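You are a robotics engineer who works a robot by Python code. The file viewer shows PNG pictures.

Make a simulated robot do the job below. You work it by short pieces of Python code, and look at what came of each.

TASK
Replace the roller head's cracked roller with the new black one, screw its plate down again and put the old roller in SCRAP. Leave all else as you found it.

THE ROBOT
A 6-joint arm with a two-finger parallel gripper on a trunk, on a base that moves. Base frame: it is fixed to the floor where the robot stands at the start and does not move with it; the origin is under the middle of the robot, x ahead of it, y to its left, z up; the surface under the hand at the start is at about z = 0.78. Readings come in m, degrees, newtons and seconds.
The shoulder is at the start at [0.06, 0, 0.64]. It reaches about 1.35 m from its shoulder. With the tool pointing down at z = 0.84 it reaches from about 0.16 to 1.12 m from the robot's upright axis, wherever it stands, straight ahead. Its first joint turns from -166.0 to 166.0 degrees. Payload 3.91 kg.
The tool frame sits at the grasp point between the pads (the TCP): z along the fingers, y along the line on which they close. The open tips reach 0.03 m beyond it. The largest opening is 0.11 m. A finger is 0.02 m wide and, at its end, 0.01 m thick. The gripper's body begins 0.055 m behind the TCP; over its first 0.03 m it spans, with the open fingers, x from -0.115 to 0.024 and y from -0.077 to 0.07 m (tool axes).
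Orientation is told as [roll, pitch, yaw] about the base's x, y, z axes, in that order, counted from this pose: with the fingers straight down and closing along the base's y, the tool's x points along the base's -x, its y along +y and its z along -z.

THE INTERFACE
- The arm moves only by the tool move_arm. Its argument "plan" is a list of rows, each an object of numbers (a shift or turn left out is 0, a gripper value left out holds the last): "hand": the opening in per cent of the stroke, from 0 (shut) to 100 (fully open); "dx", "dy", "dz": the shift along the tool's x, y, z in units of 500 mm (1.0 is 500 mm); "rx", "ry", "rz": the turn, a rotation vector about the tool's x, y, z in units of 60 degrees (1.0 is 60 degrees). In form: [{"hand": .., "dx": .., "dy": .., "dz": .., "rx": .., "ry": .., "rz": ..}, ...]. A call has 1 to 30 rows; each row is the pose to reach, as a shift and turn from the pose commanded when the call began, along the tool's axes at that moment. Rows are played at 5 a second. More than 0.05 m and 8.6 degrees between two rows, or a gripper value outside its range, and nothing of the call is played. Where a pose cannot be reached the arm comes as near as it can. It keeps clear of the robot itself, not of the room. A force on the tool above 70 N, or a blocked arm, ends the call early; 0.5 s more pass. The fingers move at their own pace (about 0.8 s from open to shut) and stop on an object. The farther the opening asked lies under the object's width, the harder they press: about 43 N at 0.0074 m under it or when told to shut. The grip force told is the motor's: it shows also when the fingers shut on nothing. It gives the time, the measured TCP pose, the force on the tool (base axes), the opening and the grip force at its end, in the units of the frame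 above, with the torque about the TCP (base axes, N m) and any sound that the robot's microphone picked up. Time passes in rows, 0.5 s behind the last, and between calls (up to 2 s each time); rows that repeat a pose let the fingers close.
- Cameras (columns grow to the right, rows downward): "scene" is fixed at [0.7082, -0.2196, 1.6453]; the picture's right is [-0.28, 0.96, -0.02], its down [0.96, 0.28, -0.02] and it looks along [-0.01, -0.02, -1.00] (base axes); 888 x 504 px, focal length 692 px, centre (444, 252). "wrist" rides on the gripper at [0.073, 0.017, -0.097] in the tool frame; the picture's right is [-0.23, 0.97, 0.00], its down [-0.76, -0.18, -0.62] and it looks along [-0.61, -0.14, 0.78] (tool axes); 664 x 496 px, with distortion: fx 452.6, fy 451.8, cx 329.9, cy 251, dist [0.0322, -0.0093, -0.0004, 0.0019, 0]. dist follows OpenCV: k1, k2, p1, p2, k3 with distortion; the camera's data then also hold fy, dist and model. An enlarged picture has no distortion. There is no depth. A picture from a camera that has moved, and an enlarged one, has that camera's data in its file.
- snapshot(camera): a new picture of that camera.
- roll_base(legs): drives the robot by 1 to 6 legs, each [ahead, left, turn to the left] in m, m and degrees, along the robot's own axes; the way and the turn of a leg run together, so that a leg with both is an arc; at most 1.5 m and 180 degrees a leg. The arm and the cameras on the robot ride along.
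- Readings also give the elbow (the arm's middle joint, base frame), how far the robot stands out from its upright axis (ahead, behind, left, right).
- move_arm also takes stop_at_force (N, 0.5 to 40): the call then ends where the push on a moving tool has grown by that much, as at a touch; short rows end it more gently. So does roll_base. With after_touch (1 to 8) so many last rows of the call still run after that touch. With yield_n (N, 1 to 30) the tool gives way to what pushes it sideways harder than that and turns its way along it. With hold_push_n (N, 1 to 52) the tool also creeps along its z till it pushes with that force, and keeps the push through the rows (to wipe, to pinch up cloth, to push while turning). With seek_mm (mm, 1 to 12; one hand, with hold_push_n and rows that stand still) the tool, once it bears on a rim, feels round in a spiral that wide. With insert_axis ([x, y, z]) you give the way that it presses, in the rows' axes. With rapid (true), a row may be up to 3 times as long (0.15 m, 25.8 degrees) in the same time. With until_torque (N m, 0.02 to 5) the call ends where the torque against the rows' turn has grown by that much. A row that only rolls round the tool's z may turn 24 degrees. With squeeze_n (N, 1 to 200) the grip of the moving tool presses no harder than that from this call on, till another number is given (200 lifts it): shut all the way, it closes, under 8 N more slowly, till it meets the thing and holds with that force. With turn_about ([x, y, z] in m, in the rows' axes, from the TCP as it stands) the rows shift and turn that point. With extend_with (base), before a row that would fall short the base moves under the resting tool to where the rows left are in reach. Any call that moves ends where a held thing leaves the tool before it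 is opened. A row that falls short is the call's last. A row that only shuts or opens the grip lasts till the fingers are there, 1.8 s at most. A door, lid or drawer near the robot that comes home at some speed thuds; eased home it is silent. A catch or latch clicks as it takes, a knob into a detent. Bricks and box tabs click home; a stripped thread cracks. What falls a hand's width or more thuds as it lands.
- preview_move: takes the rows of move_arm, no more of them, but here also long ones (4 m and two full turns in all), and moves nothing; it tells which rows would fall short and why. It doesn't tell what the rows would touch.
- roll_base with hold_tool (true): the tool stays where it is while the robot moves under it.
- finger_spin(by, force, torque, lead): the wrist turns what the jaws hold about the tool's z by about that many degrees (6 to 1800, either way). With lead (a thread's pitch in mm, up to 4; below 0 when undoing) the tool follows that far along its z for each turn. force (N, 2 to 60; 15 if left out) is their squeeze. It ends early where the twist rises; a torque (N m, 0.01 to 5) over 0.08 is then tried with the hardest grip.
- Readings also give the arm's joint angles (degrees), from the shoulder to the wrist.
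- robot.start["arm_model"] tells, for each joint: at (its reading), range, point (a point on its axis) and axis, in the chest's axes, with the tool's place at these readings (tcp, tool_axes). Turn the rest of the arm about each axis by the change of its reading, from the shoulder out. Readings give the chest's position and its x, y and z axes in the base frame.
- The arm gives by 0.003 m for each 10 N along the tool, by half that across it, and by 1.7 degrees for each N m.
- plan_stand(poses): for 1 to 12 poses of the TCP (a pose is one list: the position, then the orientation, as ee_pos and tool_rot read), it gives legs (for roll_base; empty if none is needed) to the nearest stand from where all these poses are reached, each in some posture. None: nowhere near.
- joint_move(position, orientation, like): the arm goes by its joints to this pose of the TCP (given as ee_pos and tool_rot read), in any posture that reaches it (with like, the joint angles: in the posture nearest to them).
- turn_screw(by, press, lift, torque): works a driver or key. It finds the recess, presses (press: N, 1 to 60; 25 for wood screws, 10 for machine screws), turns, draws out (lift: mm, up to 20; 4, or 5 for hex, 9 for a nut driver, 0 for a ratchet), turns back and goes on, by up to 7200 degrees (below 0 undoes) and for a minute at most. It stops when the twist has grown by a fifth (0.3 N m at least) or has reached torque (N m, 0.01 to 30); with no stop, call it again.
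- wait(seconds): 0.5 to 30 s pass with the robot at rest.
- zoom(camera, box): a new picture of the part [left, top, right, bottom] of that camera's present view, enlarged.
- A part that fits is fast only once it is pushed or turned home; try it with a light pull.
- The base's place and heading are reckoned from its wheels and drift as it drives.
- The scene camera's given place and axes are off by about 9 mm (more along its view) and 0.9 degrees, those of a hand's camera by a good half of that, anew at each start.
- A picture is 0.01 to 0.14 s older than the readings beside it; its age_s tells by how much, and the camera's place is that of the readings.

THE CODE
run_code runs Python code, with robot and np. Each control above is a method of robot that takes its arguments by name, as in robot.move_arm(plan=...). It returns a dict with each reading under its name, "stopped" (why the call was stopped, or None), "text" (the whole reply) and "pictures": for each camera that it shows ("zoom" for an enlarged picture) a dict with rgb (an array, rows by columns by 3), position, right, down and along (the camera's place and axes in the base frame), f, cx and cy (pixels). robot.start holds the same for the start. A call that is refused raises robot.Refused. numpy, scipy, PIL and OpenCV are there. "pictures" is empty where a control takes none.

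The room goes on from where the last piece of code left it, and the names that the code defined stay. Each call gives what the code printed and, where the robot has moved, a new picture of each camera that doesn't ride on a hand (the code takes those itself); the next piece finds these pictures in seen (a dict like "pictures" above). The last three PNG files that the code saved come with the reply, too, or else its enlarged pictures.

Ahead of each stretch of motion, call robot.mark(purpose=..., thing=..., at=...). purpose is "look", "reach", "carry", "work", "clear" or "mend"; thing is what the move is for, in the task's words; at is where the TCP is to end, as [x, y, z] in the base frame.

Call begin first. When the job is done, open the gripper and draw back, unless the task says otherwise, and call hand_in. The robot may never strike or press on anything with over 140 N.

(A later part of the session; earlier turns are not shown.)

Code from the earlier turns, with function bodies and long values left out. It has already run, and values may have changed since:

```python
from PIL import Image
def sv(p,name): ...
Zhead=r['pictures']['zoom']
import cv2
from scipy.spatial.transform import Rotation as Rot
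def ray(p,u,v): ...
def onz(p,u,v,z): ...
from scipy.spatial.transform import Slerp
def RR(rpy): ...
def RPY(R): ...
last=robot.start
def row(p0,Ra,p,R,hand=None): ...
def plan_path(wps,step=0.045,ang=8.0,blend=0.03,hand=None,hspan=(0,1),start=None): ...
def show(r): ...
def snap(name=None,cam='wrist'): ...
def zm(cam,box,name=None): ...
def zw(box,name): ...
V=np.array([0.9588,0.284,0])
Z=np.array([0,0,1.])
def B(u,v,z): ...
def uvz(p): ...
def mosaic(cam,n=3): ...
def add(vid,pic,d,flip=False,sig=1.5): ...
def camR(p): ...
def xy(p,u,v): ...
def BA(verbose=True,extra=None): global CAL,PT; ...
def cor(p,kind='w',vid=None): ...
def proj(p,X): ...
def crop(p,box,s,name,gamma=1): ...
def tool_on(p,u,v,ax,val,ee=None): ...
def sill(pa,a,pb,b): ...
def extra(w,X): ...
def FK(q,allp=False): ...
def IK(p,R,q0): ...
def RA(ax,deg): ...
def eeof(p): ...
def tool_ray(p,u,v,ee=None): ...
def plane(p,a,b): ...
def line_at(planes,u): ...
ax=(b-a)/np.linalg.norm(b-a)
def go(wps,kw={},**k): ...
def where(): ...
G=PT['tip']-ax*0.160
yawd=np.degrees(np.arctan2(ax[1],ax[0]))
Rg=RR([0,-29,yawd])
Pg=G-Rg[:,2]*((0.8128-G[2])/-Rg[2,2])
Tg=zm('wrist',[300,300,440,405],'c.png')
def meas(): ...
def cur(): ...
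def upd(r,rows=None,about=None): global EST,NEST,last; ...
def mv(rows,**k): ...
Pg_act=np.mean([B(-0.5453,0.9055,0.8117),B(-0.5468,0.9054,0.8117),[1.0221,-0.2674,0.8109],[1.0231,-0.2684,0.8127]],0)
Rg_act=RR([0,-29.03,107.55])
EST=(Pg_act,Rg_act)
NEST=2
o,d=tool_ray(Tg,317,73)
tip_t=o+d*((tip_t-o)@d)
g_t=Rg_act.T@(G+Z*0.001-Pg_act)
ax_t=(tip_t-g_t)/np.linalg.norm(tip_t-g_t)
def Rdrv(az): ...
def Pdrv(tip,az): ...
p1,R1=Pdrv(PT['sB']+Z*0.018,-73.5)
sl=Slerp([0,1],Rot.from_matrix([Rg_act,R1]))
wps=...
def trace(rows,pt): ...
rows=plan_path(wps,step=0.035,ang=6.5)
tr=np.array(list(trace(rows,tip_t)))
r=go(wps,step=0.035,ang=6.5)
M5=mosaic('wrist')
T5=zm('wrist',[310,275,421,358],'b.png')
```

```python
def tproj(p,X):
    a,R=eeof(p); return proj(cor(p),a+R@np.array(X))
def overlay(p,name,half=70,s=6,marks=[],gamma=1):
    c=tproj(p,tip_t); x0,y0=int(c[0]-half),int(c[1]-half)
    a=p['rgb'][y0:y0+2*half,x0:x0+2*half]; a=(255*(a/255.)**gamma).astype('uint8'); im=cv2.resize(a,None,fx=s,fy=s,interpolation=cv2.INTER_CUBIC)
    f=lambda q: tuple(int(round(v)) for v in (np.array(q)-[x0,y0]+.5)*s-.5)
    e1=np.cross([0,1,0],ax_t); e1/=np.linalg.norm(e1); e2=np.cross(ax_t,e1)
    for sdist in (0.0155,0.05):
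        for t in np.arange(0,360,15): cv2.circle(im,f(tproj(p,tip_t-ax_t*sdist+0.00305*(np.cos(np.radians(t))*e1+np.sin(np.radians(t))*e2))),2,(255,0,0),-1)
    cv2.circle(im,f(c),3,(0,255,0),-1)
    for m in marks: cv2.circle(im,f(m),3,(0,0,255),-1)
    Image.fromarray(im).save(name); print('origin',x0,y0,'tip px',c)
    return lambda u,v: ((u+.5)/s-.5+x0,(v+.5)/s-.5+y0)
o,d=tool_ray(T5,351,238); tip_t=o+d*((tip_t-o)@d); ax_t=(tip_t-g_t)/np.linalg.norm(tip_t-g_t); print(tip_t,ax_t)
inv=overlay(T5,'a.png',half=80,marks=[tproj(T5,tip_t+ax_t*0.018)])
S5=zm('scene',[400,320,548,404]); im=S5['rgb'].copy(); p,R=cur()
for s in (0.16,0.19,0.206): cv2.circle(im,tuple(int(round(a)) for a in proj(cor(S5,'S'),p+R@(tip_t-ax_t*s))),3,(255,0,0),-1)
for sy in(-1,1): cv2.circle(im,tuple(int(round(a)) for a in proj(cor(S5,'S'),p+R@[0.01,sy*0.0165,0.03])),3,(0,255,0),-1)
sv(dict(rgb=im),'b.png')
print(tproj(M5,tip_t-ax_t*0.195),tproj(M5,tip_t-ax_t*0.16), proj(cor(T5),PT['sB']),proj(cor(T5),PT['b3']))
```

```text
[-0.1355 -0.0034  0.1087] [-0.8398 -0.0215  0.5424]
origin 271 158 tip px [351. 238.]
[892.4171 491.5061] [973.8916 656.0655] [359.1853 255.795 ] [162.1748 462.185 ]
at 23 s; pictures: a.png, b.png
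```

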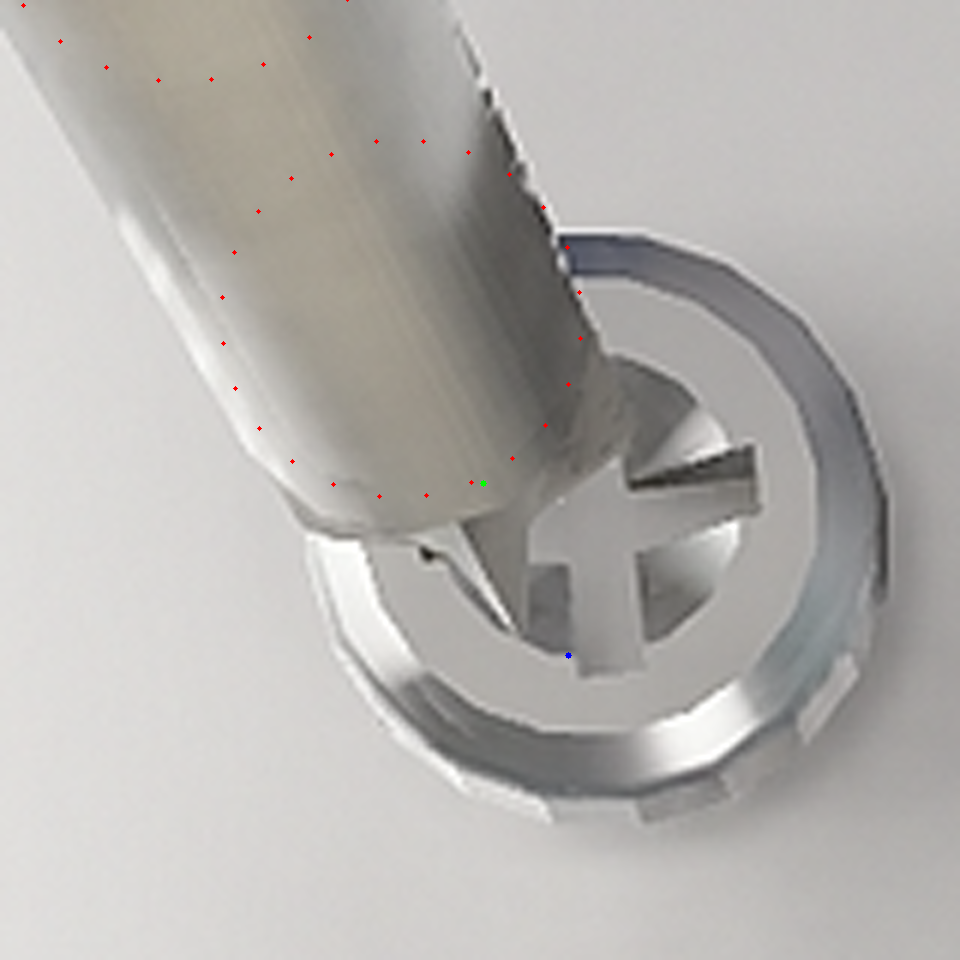

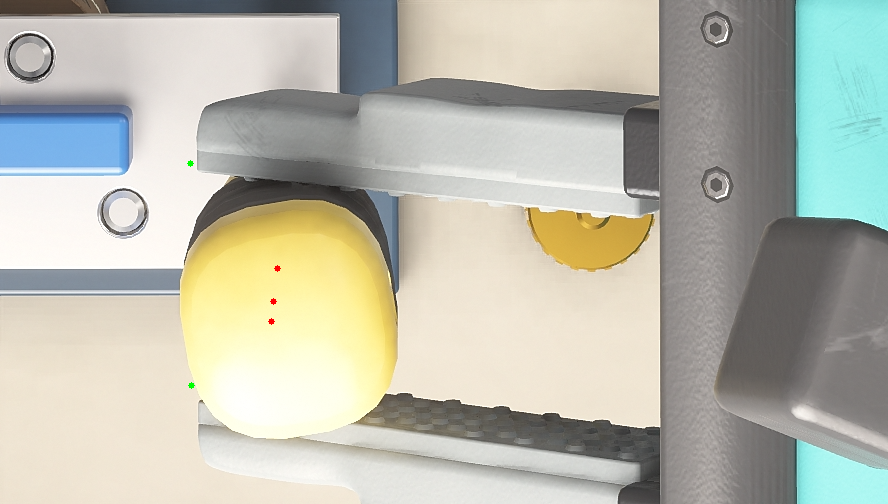

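```python
e1=np.cross([0,1,0],ax_t); e1/=np.linalg.norm(e1); g_t=g_t-e1*0.0013
def settip(p,u,v):
    global tip_t,ax_t
    o,d=tool_ray(p,u,v); tip_t=o+d*((tip_t-o)@d); ax_t=(tip_t-g_t)/np.linalg.norm(tip_t-g_t); print('tip_t',tip_t,ax_t)
settip(T5,349.7,240.8)
def wpt(p,u,v,z):
    o,d=tool_ray(p,u,v); a,R=cur(); o=a+R@o; d=R@d; return o+d*(z-o[2])/d[2]
def tipw(): a,R=cur(); return a+R@tip_t
zs=PT['sB'][2]
sB=wpt(T5,*inv(592,502),zs); print(uvz(sB),uvz(tipw()))
a=wpt(T5,*inv(755,478),zs-0.002)-wpt(T5,*inv(600,520),zs-0.002); print('cross az',np.degrees(np.arctan2(a[1],a[0])))
a=wpt(T5,*inv(608,672),zs-0.002)-wpt(T5,*inv(600,520),zs-0.002); print('cross az',np.degrees(np.arctan2(a[1],a[0])))
crop(Zhead,[640,245,730,335],6,'b.png');crop(Zhead,[95,245,185,335],6,'c.png')
az=-72.5
p1,R1=Pdrv(sB+Z*0.004,az)
robot.mark(purpose='reach',thing='plate screw',at=list(p1))
r=go([(p1,R1)],step=0.01)
T6=zm('wrist',[310,275,421,358]); inv=overlay(T6,'a.png',half=80,marks=[tproj(T6,tip_t+ax_t*0.004)]); print(uvz(tipw()))
```

```text
tip_t [-0.1356 -0.0036  0.1085] [-0.8363 -0.0227  0.5478]
[-0.4212  0.7094  0.8467] [-0.418   0.7106  0.8656]
cross az -156.33707517441775
cross az 101.37926058537366
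t 24.2 pos [0.7947, -0.1863, 1.0248] rot [2.6, 56.9, 109.4] F [0.2, -0.2, 0.0] T [0.01, 0.03, 0.0] w 0.0323 g 43.5 stop None
    joint angles: [1.8, 9.1, 0.0, 94.0, -59.4, 67.7, -90.0]
    joints allow a turn about the tool's z of: [260.0, -80.0]
origin 269 160 tip px [349.7 240.8]
[-0.4214  0.709   0.8509]
at 24 s; pictures: scene, b.png, c.png, a.png
```

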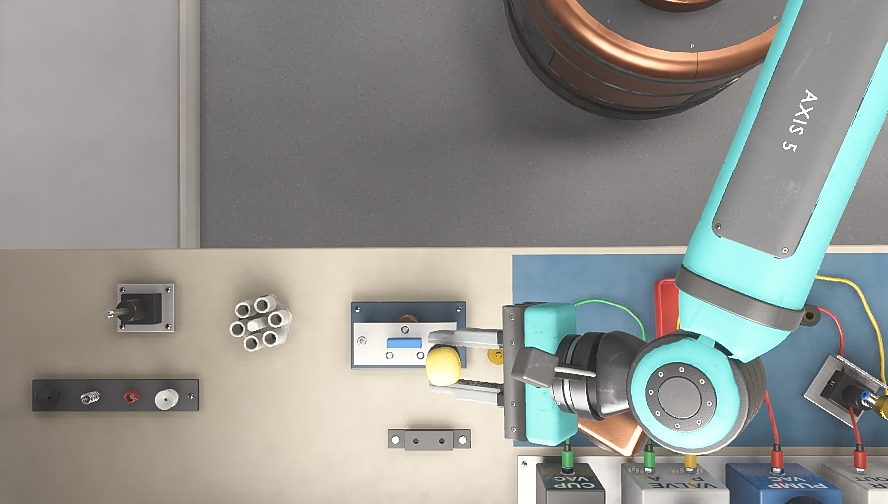

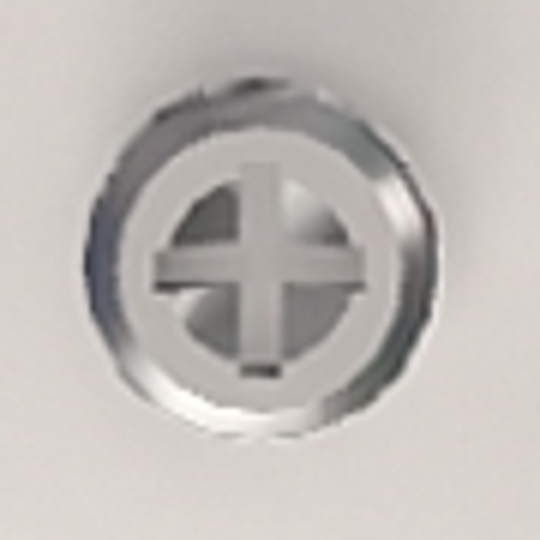

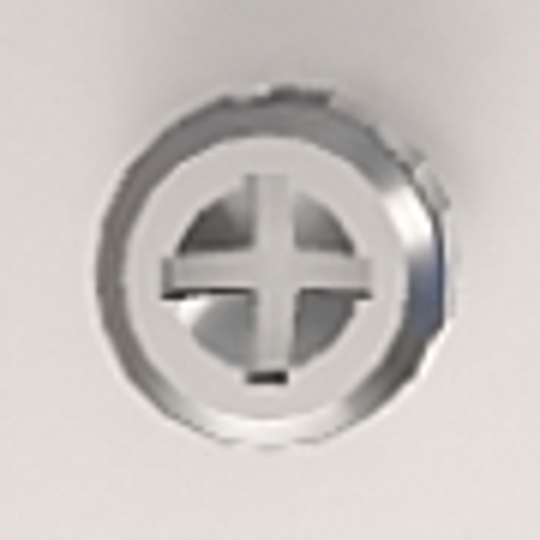

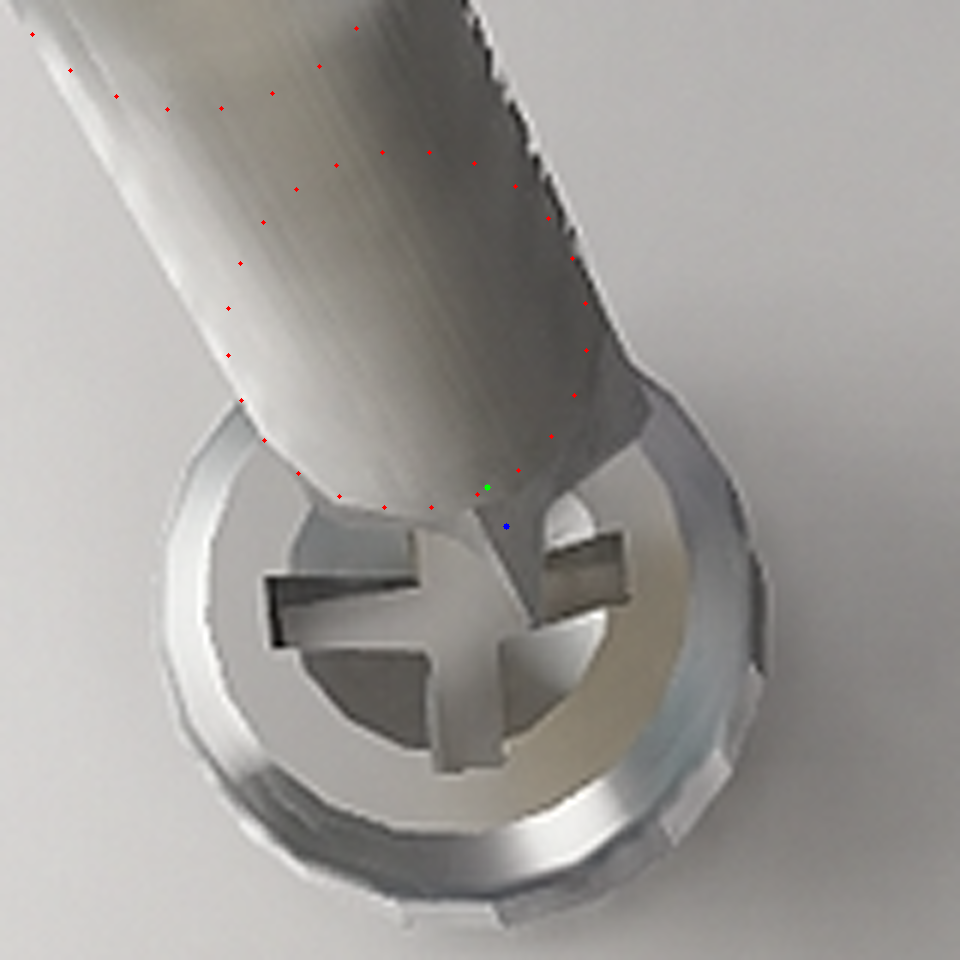

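```python
settip(T6,350.6,241.4)
sB=wpt(T6,*inv(447,594),zs); t0=tipw(); print(uvz(sB),uvz(t0))
aim=t0+(sB-t0)*0.85; aim[2]=zs
az=-82
robot.mark(purpose='work',thing='plate screw',at=list(Pdrv(aim-Z*0.003,az)[0]))
p0,Ra=cur()
rows=[row(p0,Ra,*Pdrv(aim+Z*h,a)) for h,a in [(0.004,-77),(0.003,az),(0.002,az),(0.001,az),(0,az),(-.001,az),(-.002,az),(-.003,az),(-.004,az),(-.005,az),(-.006,az)]]
r=mv(rows,stop_at_force=4); print(uvz(tipw()))
T6=zm('wrist',[310,275,421,358]); inv=overlay(T6,'a.png',half=80)
```

```text
tip_t [-0.1357 -0.0035  0.1085] [-0.8366 -0.0221  0.5474]
[-0.4204  0.7103  0.8467] [-0.4214  0.709   0.8509]
t 26.4 pos [0.7981, -0.1857, 1.0199] rot [2.0, 57.1, 100.1] F [0.6, 0.6, -0.3] T [0.06, -0.13, 0.01] w 0.0323 g 42.3 stop stopped in row 8: the force on the tool changed by as much as was asked; the commanded pose now lies on the row's line, as far along as the tool got
    joint angles: [1.2, 11.8, 0.0, 91.0, -58.8, 75.7, -84.9]
    joints allow a turn about the tool's z of: [250.0, -80.0]
    stopped in row 8: the force on the tool changed by as much as was asked; the commanded pose now lies on the row's line, as far along as the tool got
[-0.4211  0.7109  0.8469]
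origin 270 161 tip px [350.6 241.4]
at 26 s; pictures: scene, a.png
```

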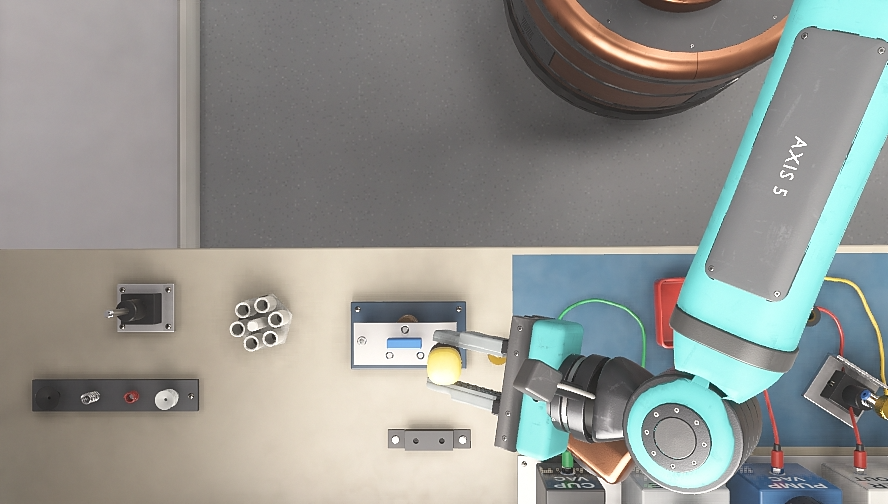

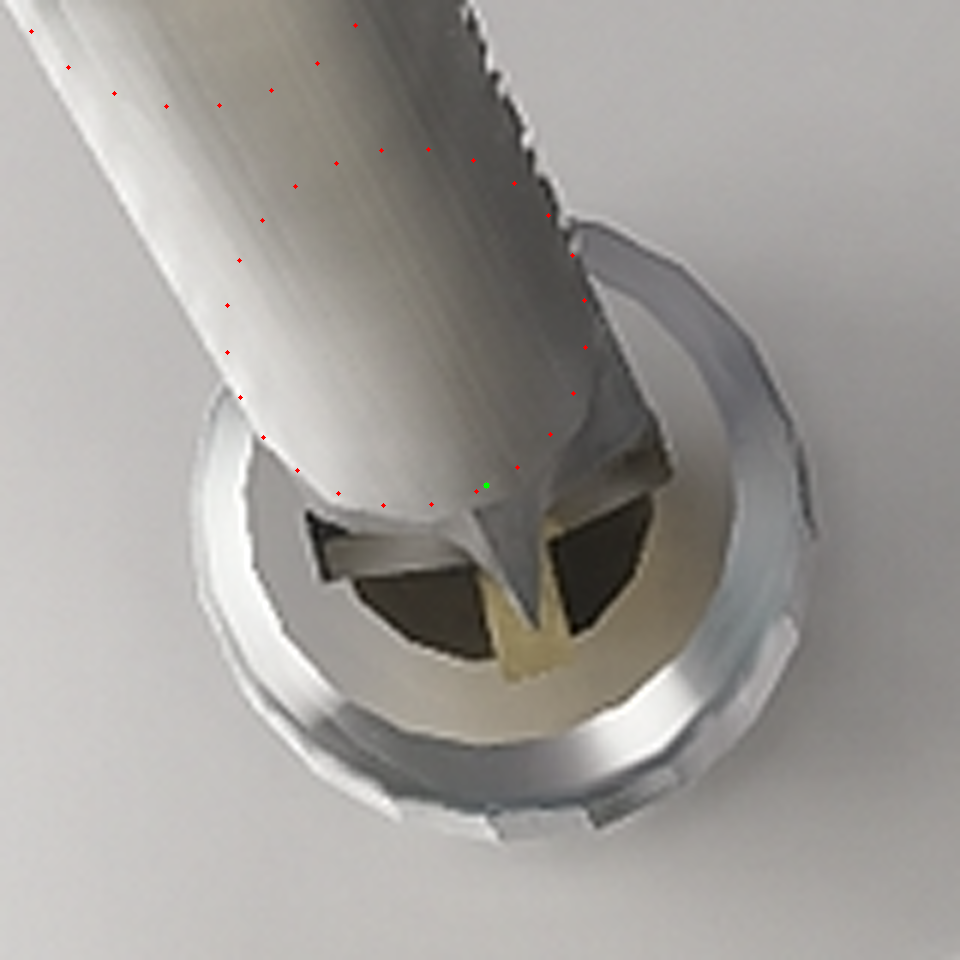

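```python
def wrows(lst):
    """lst of (world shift of tip, turn about vertical deg)"""
    p0,Ra=cur(); t=p0+Ra@tip_t; out=[]
    for d,a in lst:
        R=RA(Z,a)@Ra; out.append(row(p0,Ra,t+np.array(d)-R@tip_t,R))
    return out
r=mv(wrows([(-Z*h,0) for h in(0.001,0.002,0.003,0.0035)])); print(uvz(tipw()))
T6=zm('wrist',[310,275,421,358]); inv=overlay(T6,'a.png',half=80)
```

```text
t 27.2 pos [0.7976, -0.1847, 1.0176] rot [1.8, 57.1, 99.8] F [0.9, 1.3, 2.8] T [-0.05, -0.07, -0.01] w 0.0323 g 42.6 stop None
    joint angles: [1.1, 11.8, 0.0, 91.2, -59.0, 75.6, -84.6]
    joints allow a turn about the tool's z of: [250.0, -80.0]
[-0.421   0.7108  0.844 ]
origin 270 161 tip px [350.6 241.4]
at 27 s; pictures: scene, a.png
```

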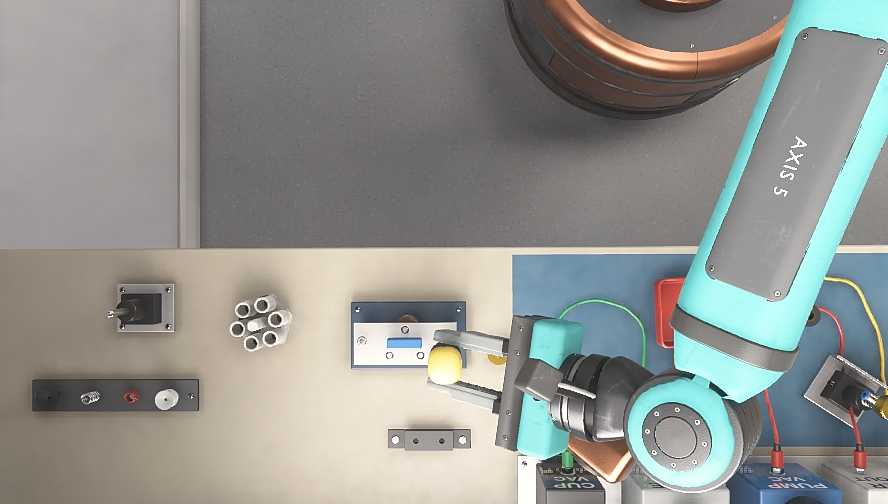

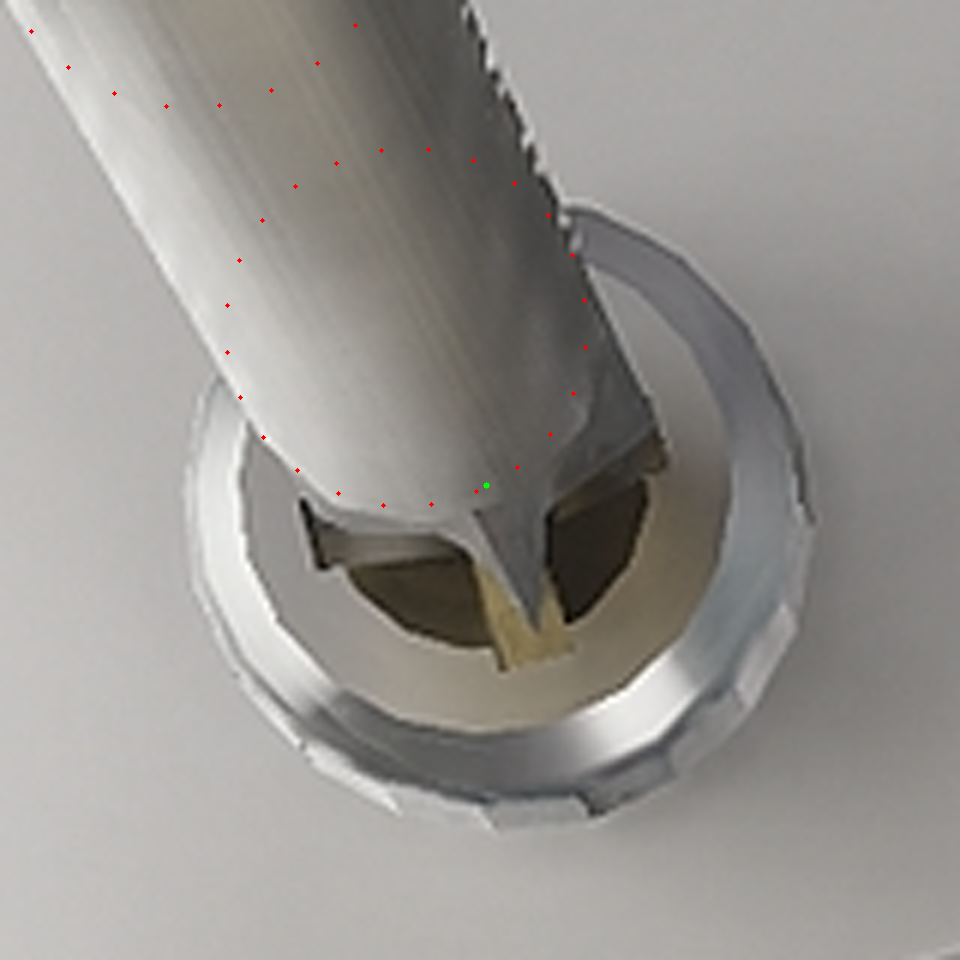

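```python
def tz(r):
    a,R=cur(); F=np.array(r['wrist_force']); T=np.array(r['wrist_torque']); return (T-np.cross(R@tip_t,F))[2]
r=mv(wrows([(-Z*0.0015,0),(-Z*0.003,0),(-Z*0.003,2),(-Z*0.003,5),(-Z*0.003,8)])); print(uvz(tipw()),tz(r))
T6=zm('wrist',[310,275,421,358]); inv=overlay(T6,'a.png',half=80)
```

```text
t 28.7 pos [0.795, -0.1845, 1.0182] rot [1.8, 57.6, 107.3] F [0.7, 0.7, 14.9] T [-0.17, -0.13, -0.04] w 0.0326 g 43.3 stop None
    joint angles: [1.5, 9.6, 0.0, 94.2, -60.3, 68.6, -87.7]
    joints allow a turn about the tool's z of: [260.0, -80.0]
[-0.4216  0.7103  0.8456] -0.05654000775614078
origin 270 161 tip px [350.6 241.4]
at 29 s; pictures: scene, a.png
```

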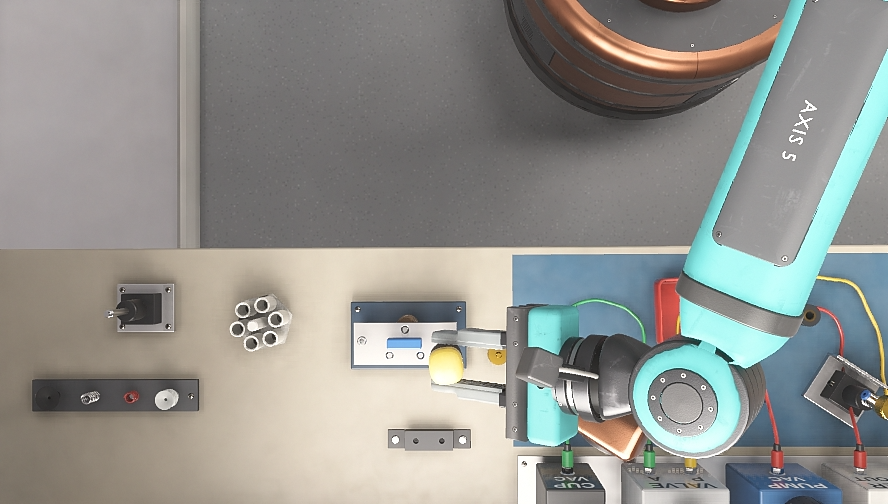

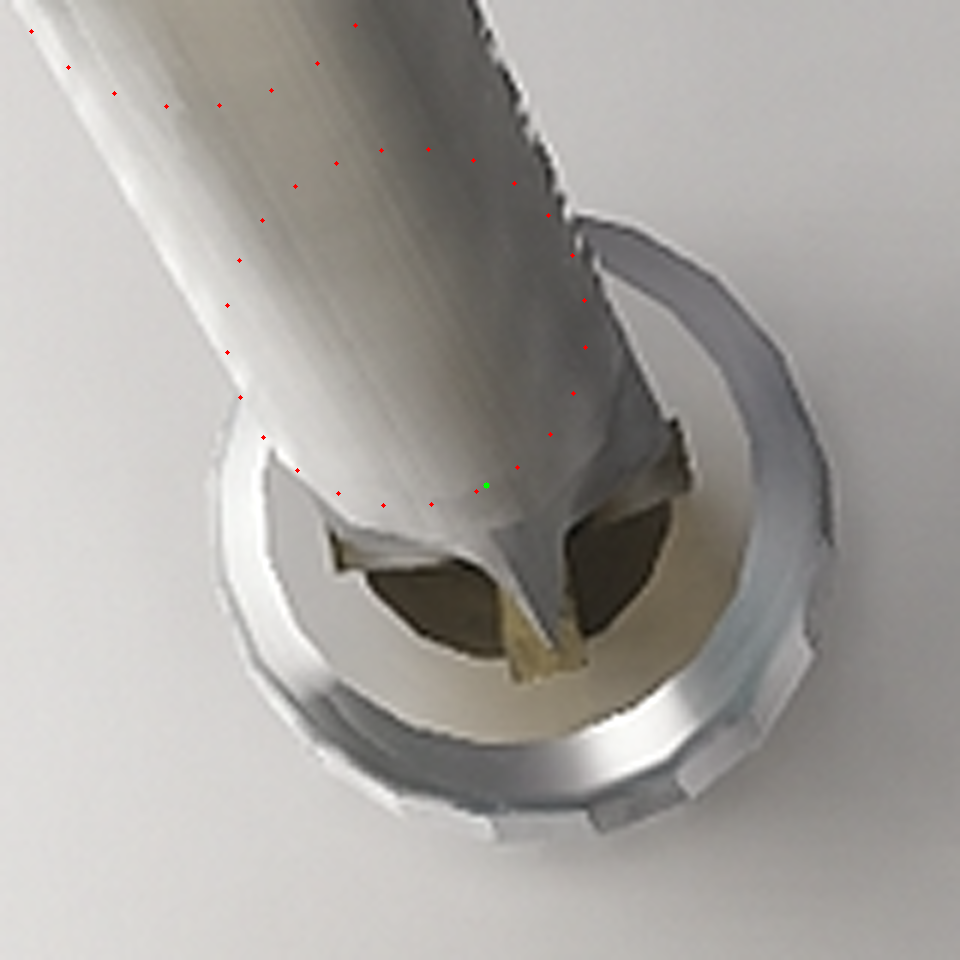

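```python
r=mv(wrows([(Z*0,a) for a in(3,8,14,20,26,32,38,43,47)]),until_torque=1.2); print(uvz(tipw()),tz(r))
T6=zm('wrist',[310,275,421,358],'b.png'); inv=overlay(T6,'a.png',half=80)
```

```text
t 31.2 pos [0.7841, -0.1934, 1.0177] rot [-0.6, 58.3, 152.6] F [4.5, 1.9, 11.2] T [0.17, -0.82, 0.05] w 0.0321 g 42.6 stop None
    joint angles: [11.6, -0.8, 0.0, 106.8, -39.0, 20.7, -134.4]
    joints allow a turn about the tool's z of: [310.0, -30.0]
[-0.4208  0.7126  0.8455] -0.016648028952660765
origin 270 161 tip px [350.6 241.4]
at 31 s; pictures: scene, b.png, a.png
```

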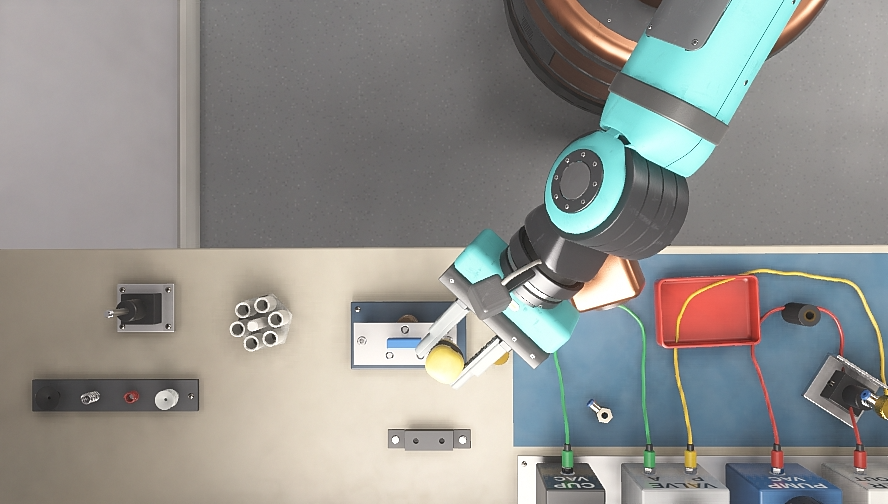

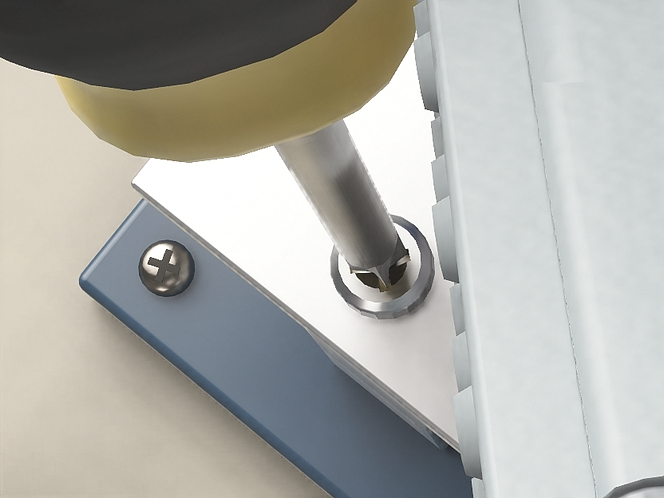

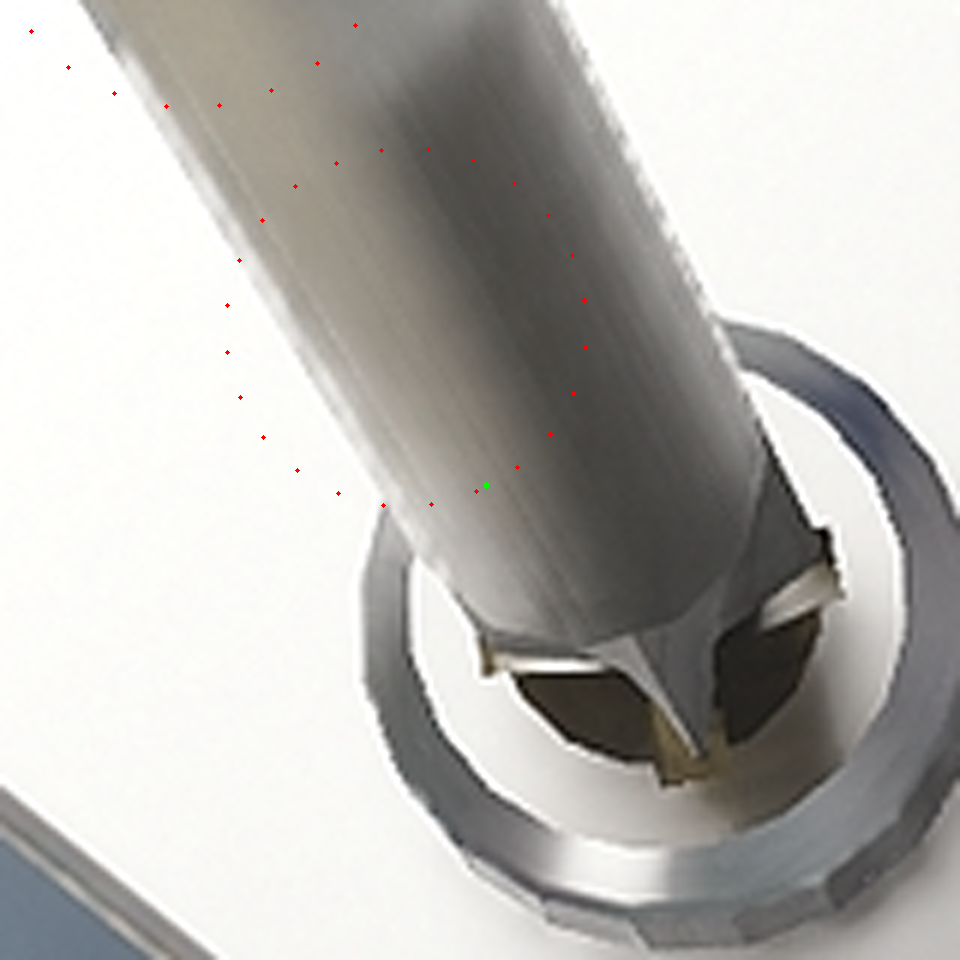

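```python
p0,Ra=cur()
sA=sB+(PT['sA']-PT['sB'])
p1,R1=Pdrv(sA+Z*0.008,-82)
robot.mark(purpose='carry',thing='screwdriver',at=list(p1))
r=mv(wrows([(np.array([0.002,0.001,0.001]),0),(np.array([0.004,0.0015,0.004]),0),(np.array([0.005,0.002,0.012]),0),(np.array([0.005,0.002,0.025]),0)])); print(uvz(tipw()))
T6=zm('wrist',[310,275,421,358]); inv=overlay(T6,'b.png',half=80)
wps=[Pdrv(sB*0.75+sA*0.25+Z*0.035,-42),Pdrv(sB*0.15+sA*0.85+Z*0.032,-76),(p1,R1)]
r=go(wps,step=0.025,ang=7,blend=0.015); print(uvz(tipw()))
T6=zm('wrist',[310,275,421,358]); inv=overlay(T6,'a.png',half=100,s=5)
S6=zm('scene',[345,295,475,375],'c.png')
```

```text
t 32.6 pos [0.7899, -0.1935, 1.0383] rot [1.3, 56.8, 154.2] F [0.1, 0.4, 0.2] T [-0.02, 0.01, 0.0] w 0.0321 g 42.9 stop None
    joint angles: [11.2, -0.4, 0.0, 103.7, -34.1, 24.7, -140.3]
    joints allow a turn about the tool's z of: [310.0, -30.0]
[-0.4198  0.7144  0.8646]
origin 270 161 tip px [350.6 241.4]
t 35.2 pos [0.8264, -0.282, 1.027] rot [2.0, 56.8, 99.5] F [-0.3, -0.8, -1.2] T [0.01, 0.01, -0.01] w 0.0321 g 42.9 stop None
    joint angles: [8.5, 15.5, 0.0, 85.0, -58.4, 71.1, -90.7]
    joints allow a turn about the tool's z of: [260.0, -80.0]
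[-0.5208  0.7109  0.8546]
origin 250 141 tip px [350.6 241.4]
at 35 s; pictures: scene, b.png, a.png, c.png
```

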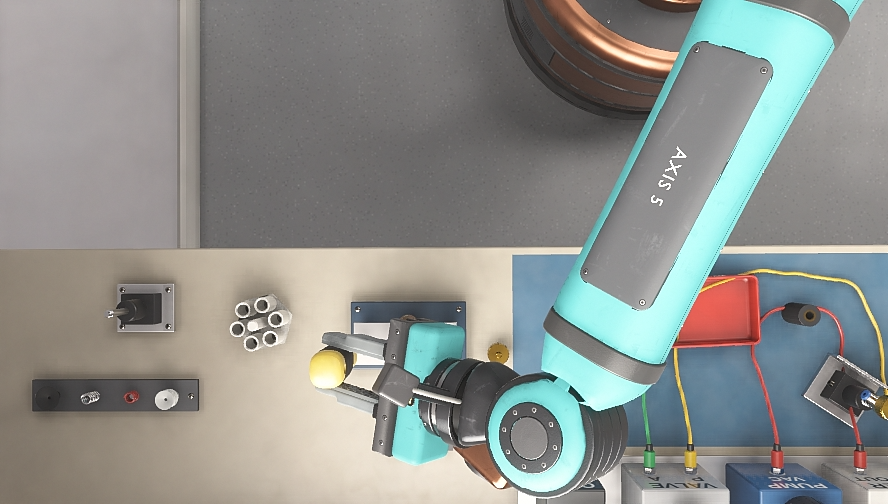

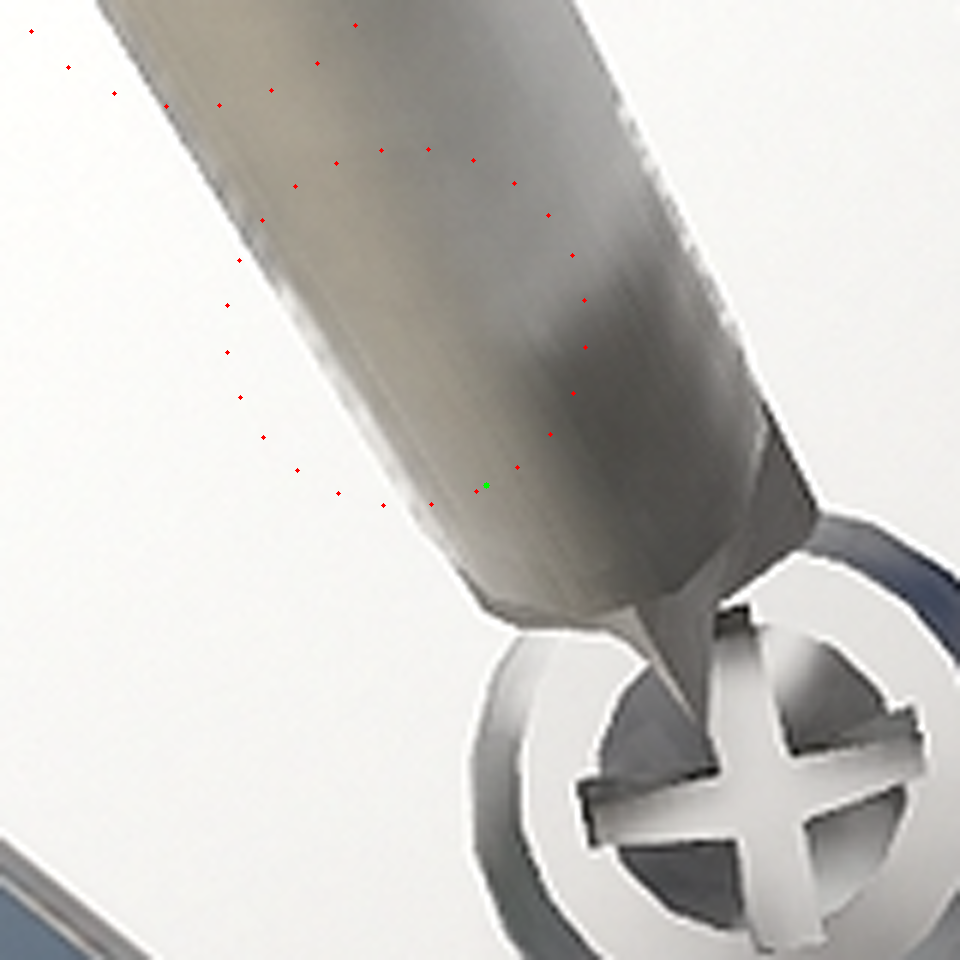

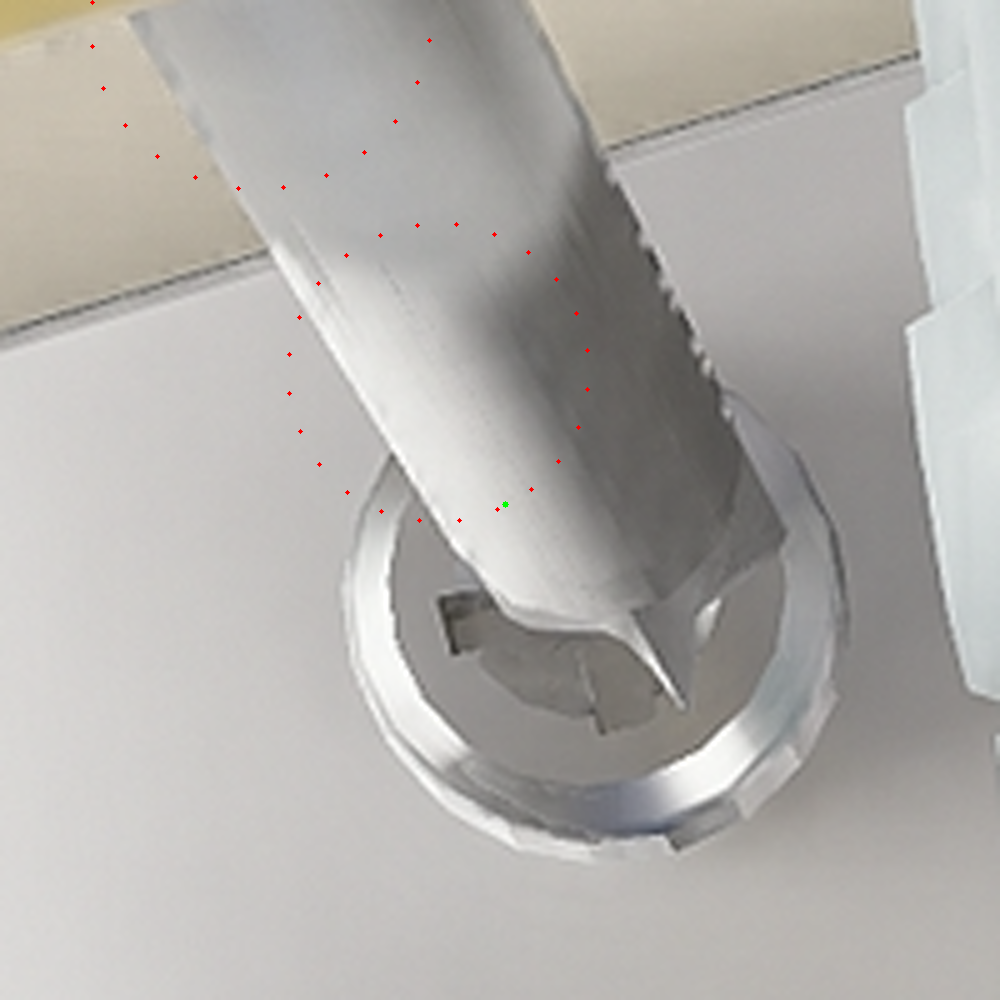

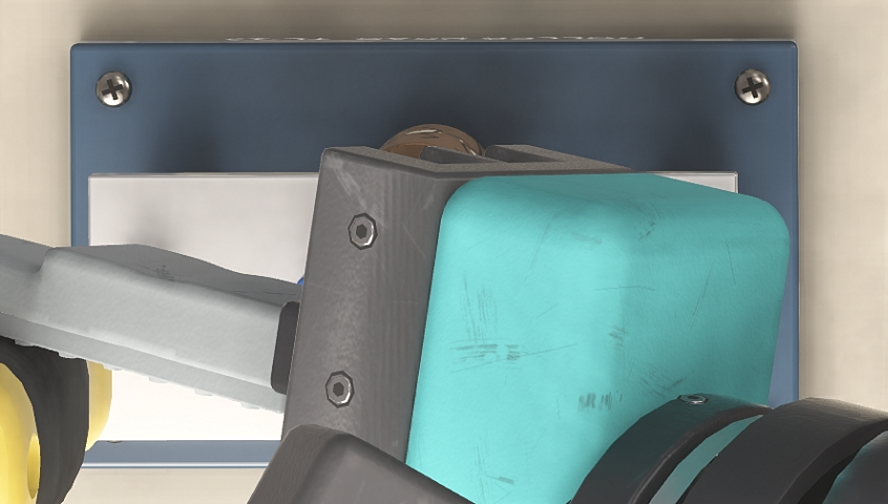

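```python
tip_t=tip_t-ax_t*0.0015
settip(T6,378.6,258.5)
sA=wpt(T6,*inv(587,592),zs); t0=tipw(); print(uvz(sA),uvz(t0))
aim=sA.copy(); az=-82
robot.mark(purpose='work',thing='plate screw',at=list(Pdrv(aim-Z*0.003,az)[0]))
p0,Ra=cur()
rows=[row(p0,Ra,*Pdrv(aim+Z*h,az)) for h in (0.005,0.003,0.002,0.001,0,-.001,-.002,-.003,-.004,-.005,-.006,-.007)]
r=mv(rows,stop_at_force=4); print(uvz(tipw()))
T6=zm('wrist',[310,275,421,358]); inv=overlay(T6,'a.png',half=80)
```

```text
tip_t [-0.1363 -0.0008  0.106 ] [-0.8449 -0.0049  0.5348]
[-0.52    0.71    0.8467] [-0.5181  0.7085  0.8555]
t 37.7 pos [0.827, -0.2792, 1.0175] rot [0.6, 58.0, 98.4] F [0.3, -0.4, 2.3] T [-0.11, -0.04, 0.02] w 0.0321 g 43.6 stop stopped in row 10: the force on the tool changed by as much as was asked; the commanded pose now lies on the row's line, as far along as the tool got
    joint angles: [8.2, 15.4, 0.0, 86.7, -60.1, 70.1, -88.1]
    joints allow a turn about the tool's z of: [260.0, -80.0]
    stopped in row 10: the force on the tool changed by as much as was asked; the commanded pose now lies on the row's line, as far along as the tool got
[-0.52    0.7108  0.8455]
origin 298 178 tip px [378.6 258.5]
at 38 s; pictures: scene, a.png
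```

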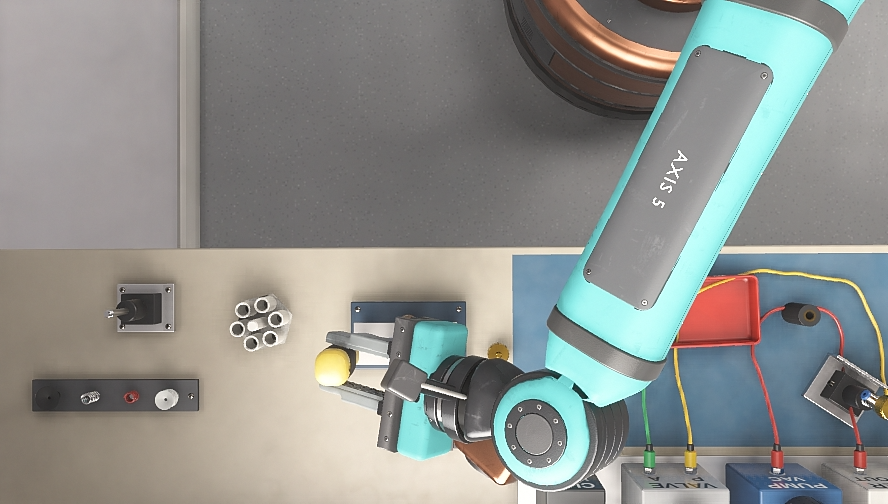

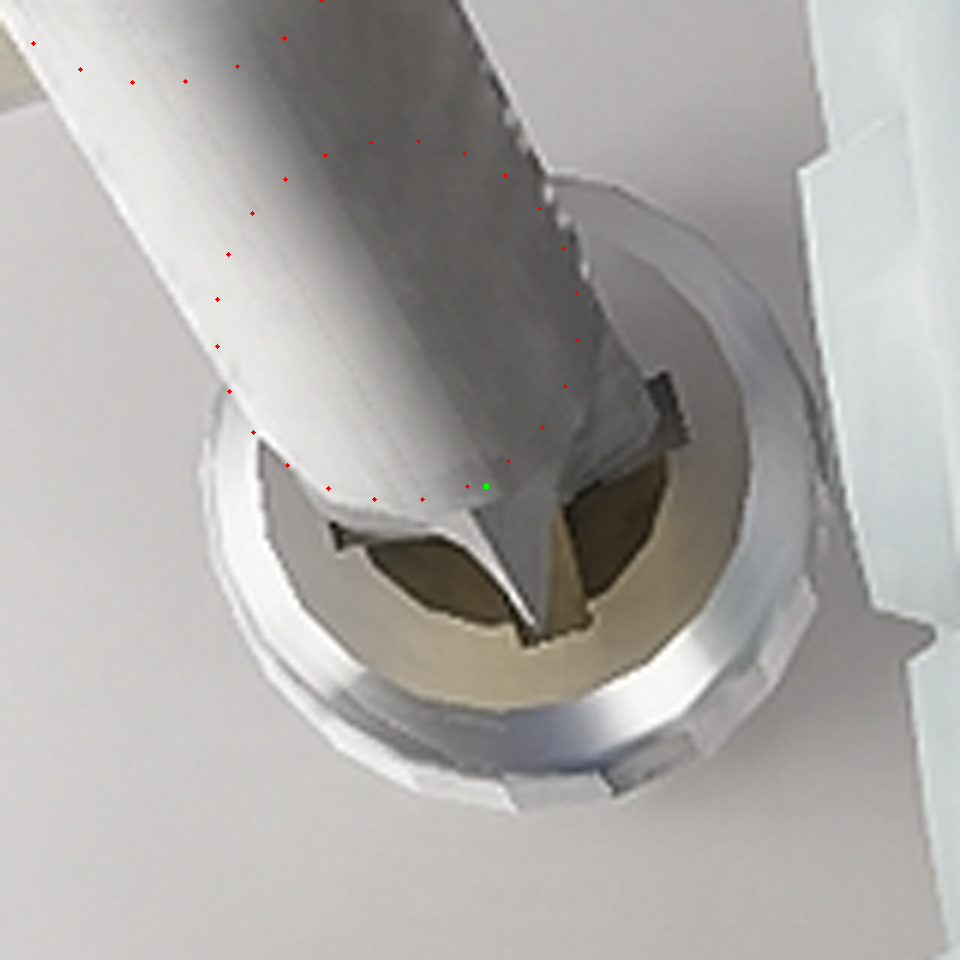

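```python
r=mv(wrows([(-Z*0.0012,0),(-Z*0.0022,0)]+[(-Z*0.0022,a) for a in (2,4,6,8,10,12,14,16)]),until_torque=0.2); print(uvz(tipw()),tz(r))
T6=zm('wrist',[310,275,421,358]); inv=overlay(T6,'a.png',half=80)
```

```text
t 40.3 pos [0.8219, -0.2815, 1.0179] rot [0.3, 58.2, 114.3] F [-0.6, -0.1, 9.1] T [-0.23, -0.05, -0.01] w 0.0321 g 43.5 stop None
    joint angles: [10.0, 10.7, 0.0, 93.0, -60.6, 54.0, -95.9]
    joints allow a turn about the tool's z of: [270.0, -70.0]
[-0.5203  0.7106  0.8447] 0.0004527081781795488
origin 298 178 tip px [378.6 258.5]
at 40 s; pictures: scene, a.png
```

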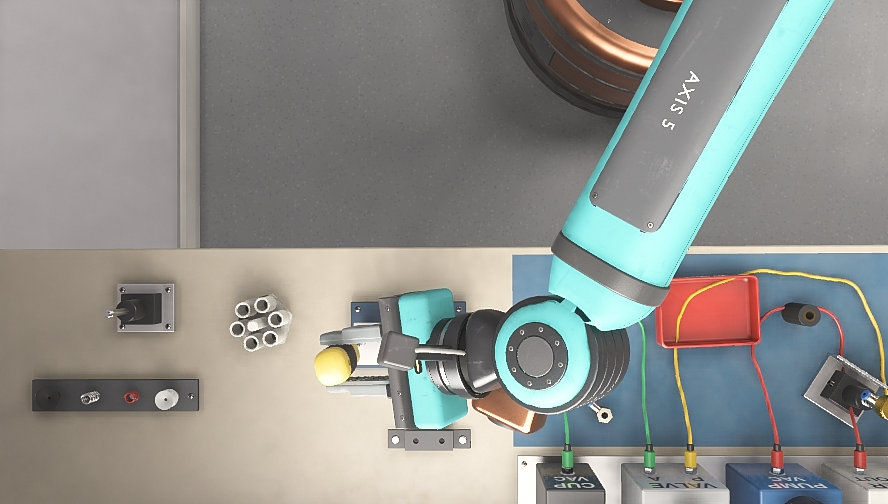

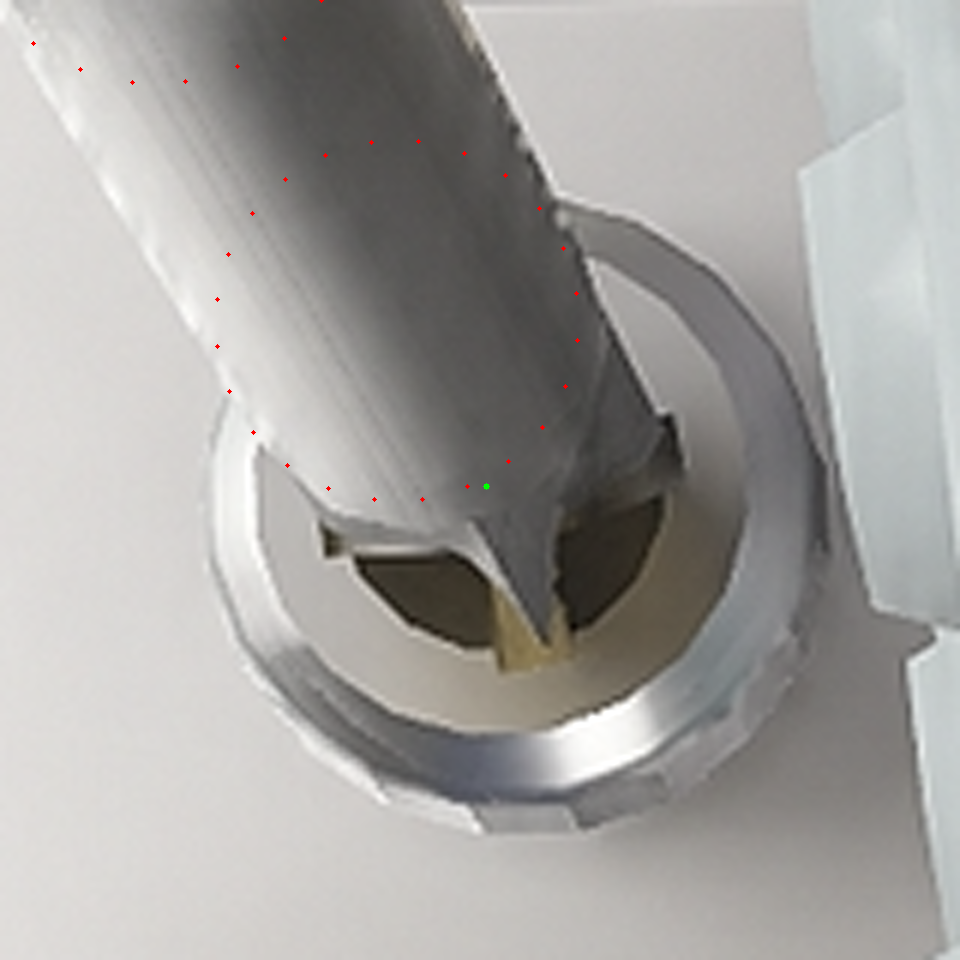

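```python
r=mv(wrows([(Z*0,a) for a in (4,10,16,22,27,30)]+[(Z*0.003,30),(Z*0.01,30),(Z*0.025,30)])); print(uvz(tipw()))
T6=zm('wrist',[310,275,421,358]); inv=overlay(T6,'a.png',half=100,s=4)
def layback():
    # hand pose that puts the held driver where it lay
    y=np.array([0,1.,0]); y-=ax_t*(y@ax_t); y/=np.linalg.norm(y); D=np.c_[np.cross(y,ax_t),y,ax_t]
    yw=np.cross(Z,ax); yw/=np.linalg.norm(yw); Rw=np.c_[np.cross(yw,ax),yw,ax]@D.T
    return PT['tip']-V*0.003-Rw@tip_t,Rw
pb,Rb=layback(); print(uvz(pb),RPY(Rb))
p0,Ra=cur(); Rm=Rdrv(-73.5); sl=Slerp([0,1],Rot.from_matrix([Rb,Rm]))
wps=[(B(-0.52,0.79,1.03),sl(0.6).as_matrix()),(B(-0.54,0.865,0.925),sl(0.13).as_matrix()),(pb+Z*0.04-V*0.004,Rb),(pb+Z*0.010,Rb)]
rows=plan_path(wps,step=0.035,ang=7); tr=np.array(list(trace(rows,tip_t))); print(tr)
assert all((t[2]>0.858) or t[1]>0.78 for t in tr)
robot.mark(purpose='carry',thing='screwdriver',at=list(pb))
r=go(wps,step=0.035,ang=7); where()
_=snap('b.png')
```

```text
t 43.0 pos [0.8166, -0.2871, 1.0405] rot [0.4, 57.7, 144.3] F [0.0, 0.4, -1.0] T [0.02, 0.02, -0.02] w 0.032 g 42.8 stop None
    joint angles: [16.6, 4.8, 0.0, 97.8, -39.2, 26.5, -133.3]
    joints allow a turn about the tool's z of: [300.0, -40.0]
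[-0.5201  0.7111  0.8691]
origin 278 158 tip px [378.6 258.5]
[-0.5458  0.9055  0.8093] [  0.0157 -29.5279 107.7089]
[[-0.5158  0.7136  0.8681]
 [-0.507   0.719   0.8666]
 [-0.4956  0.7268  0.8657]
 [-0.4841  0.7357  0.866 ]
 [-0.4725  0.7457  0.8673]
 [-0.4611  0.757   0.8697]
 [-0.4501  0.7694  0.8731]
 [-0.4396  0.783   0.8761]
 [-0.4272  0.796   0.875 ]
 [-0.4143  0.8079  0.8705]
 [-0.403   0.8199  0.8672]
 [-0.3933  0.8318  0.8654]
 [-0.3855  0.8438  0.8651]
 [-0.3797  0.8558  0.8654]
 [-0.3765  0.8689  0.8584]
 [-0.3752  0.883   0.8424]
 [-0.3745  0.8952  0.8251]
 [-0.375   0.9011  0.8052]
 [-0.375   0.9026  0.7942]]
t 47.5 pos [1.023, -0.2651, 0.8202] rot [-0.1, -29.5, 107.7] F [-0.1, -0.5, -0.2] T [-0.05, -0.02, 0.05] w 0.032 g 42.5 stop None
    joint angles: [20.0, 53.3, 0.0, 36.4, 24.2, 107.3, -123.9]
    joints allow a turn about the tool's z of: [270.0, -20.0]
now uvz [-0.5455  0.9057  0.8198] rpy [ -0.05 -29.52 107.67]
at 47 s; pictures: scene, a.png, b.png
```

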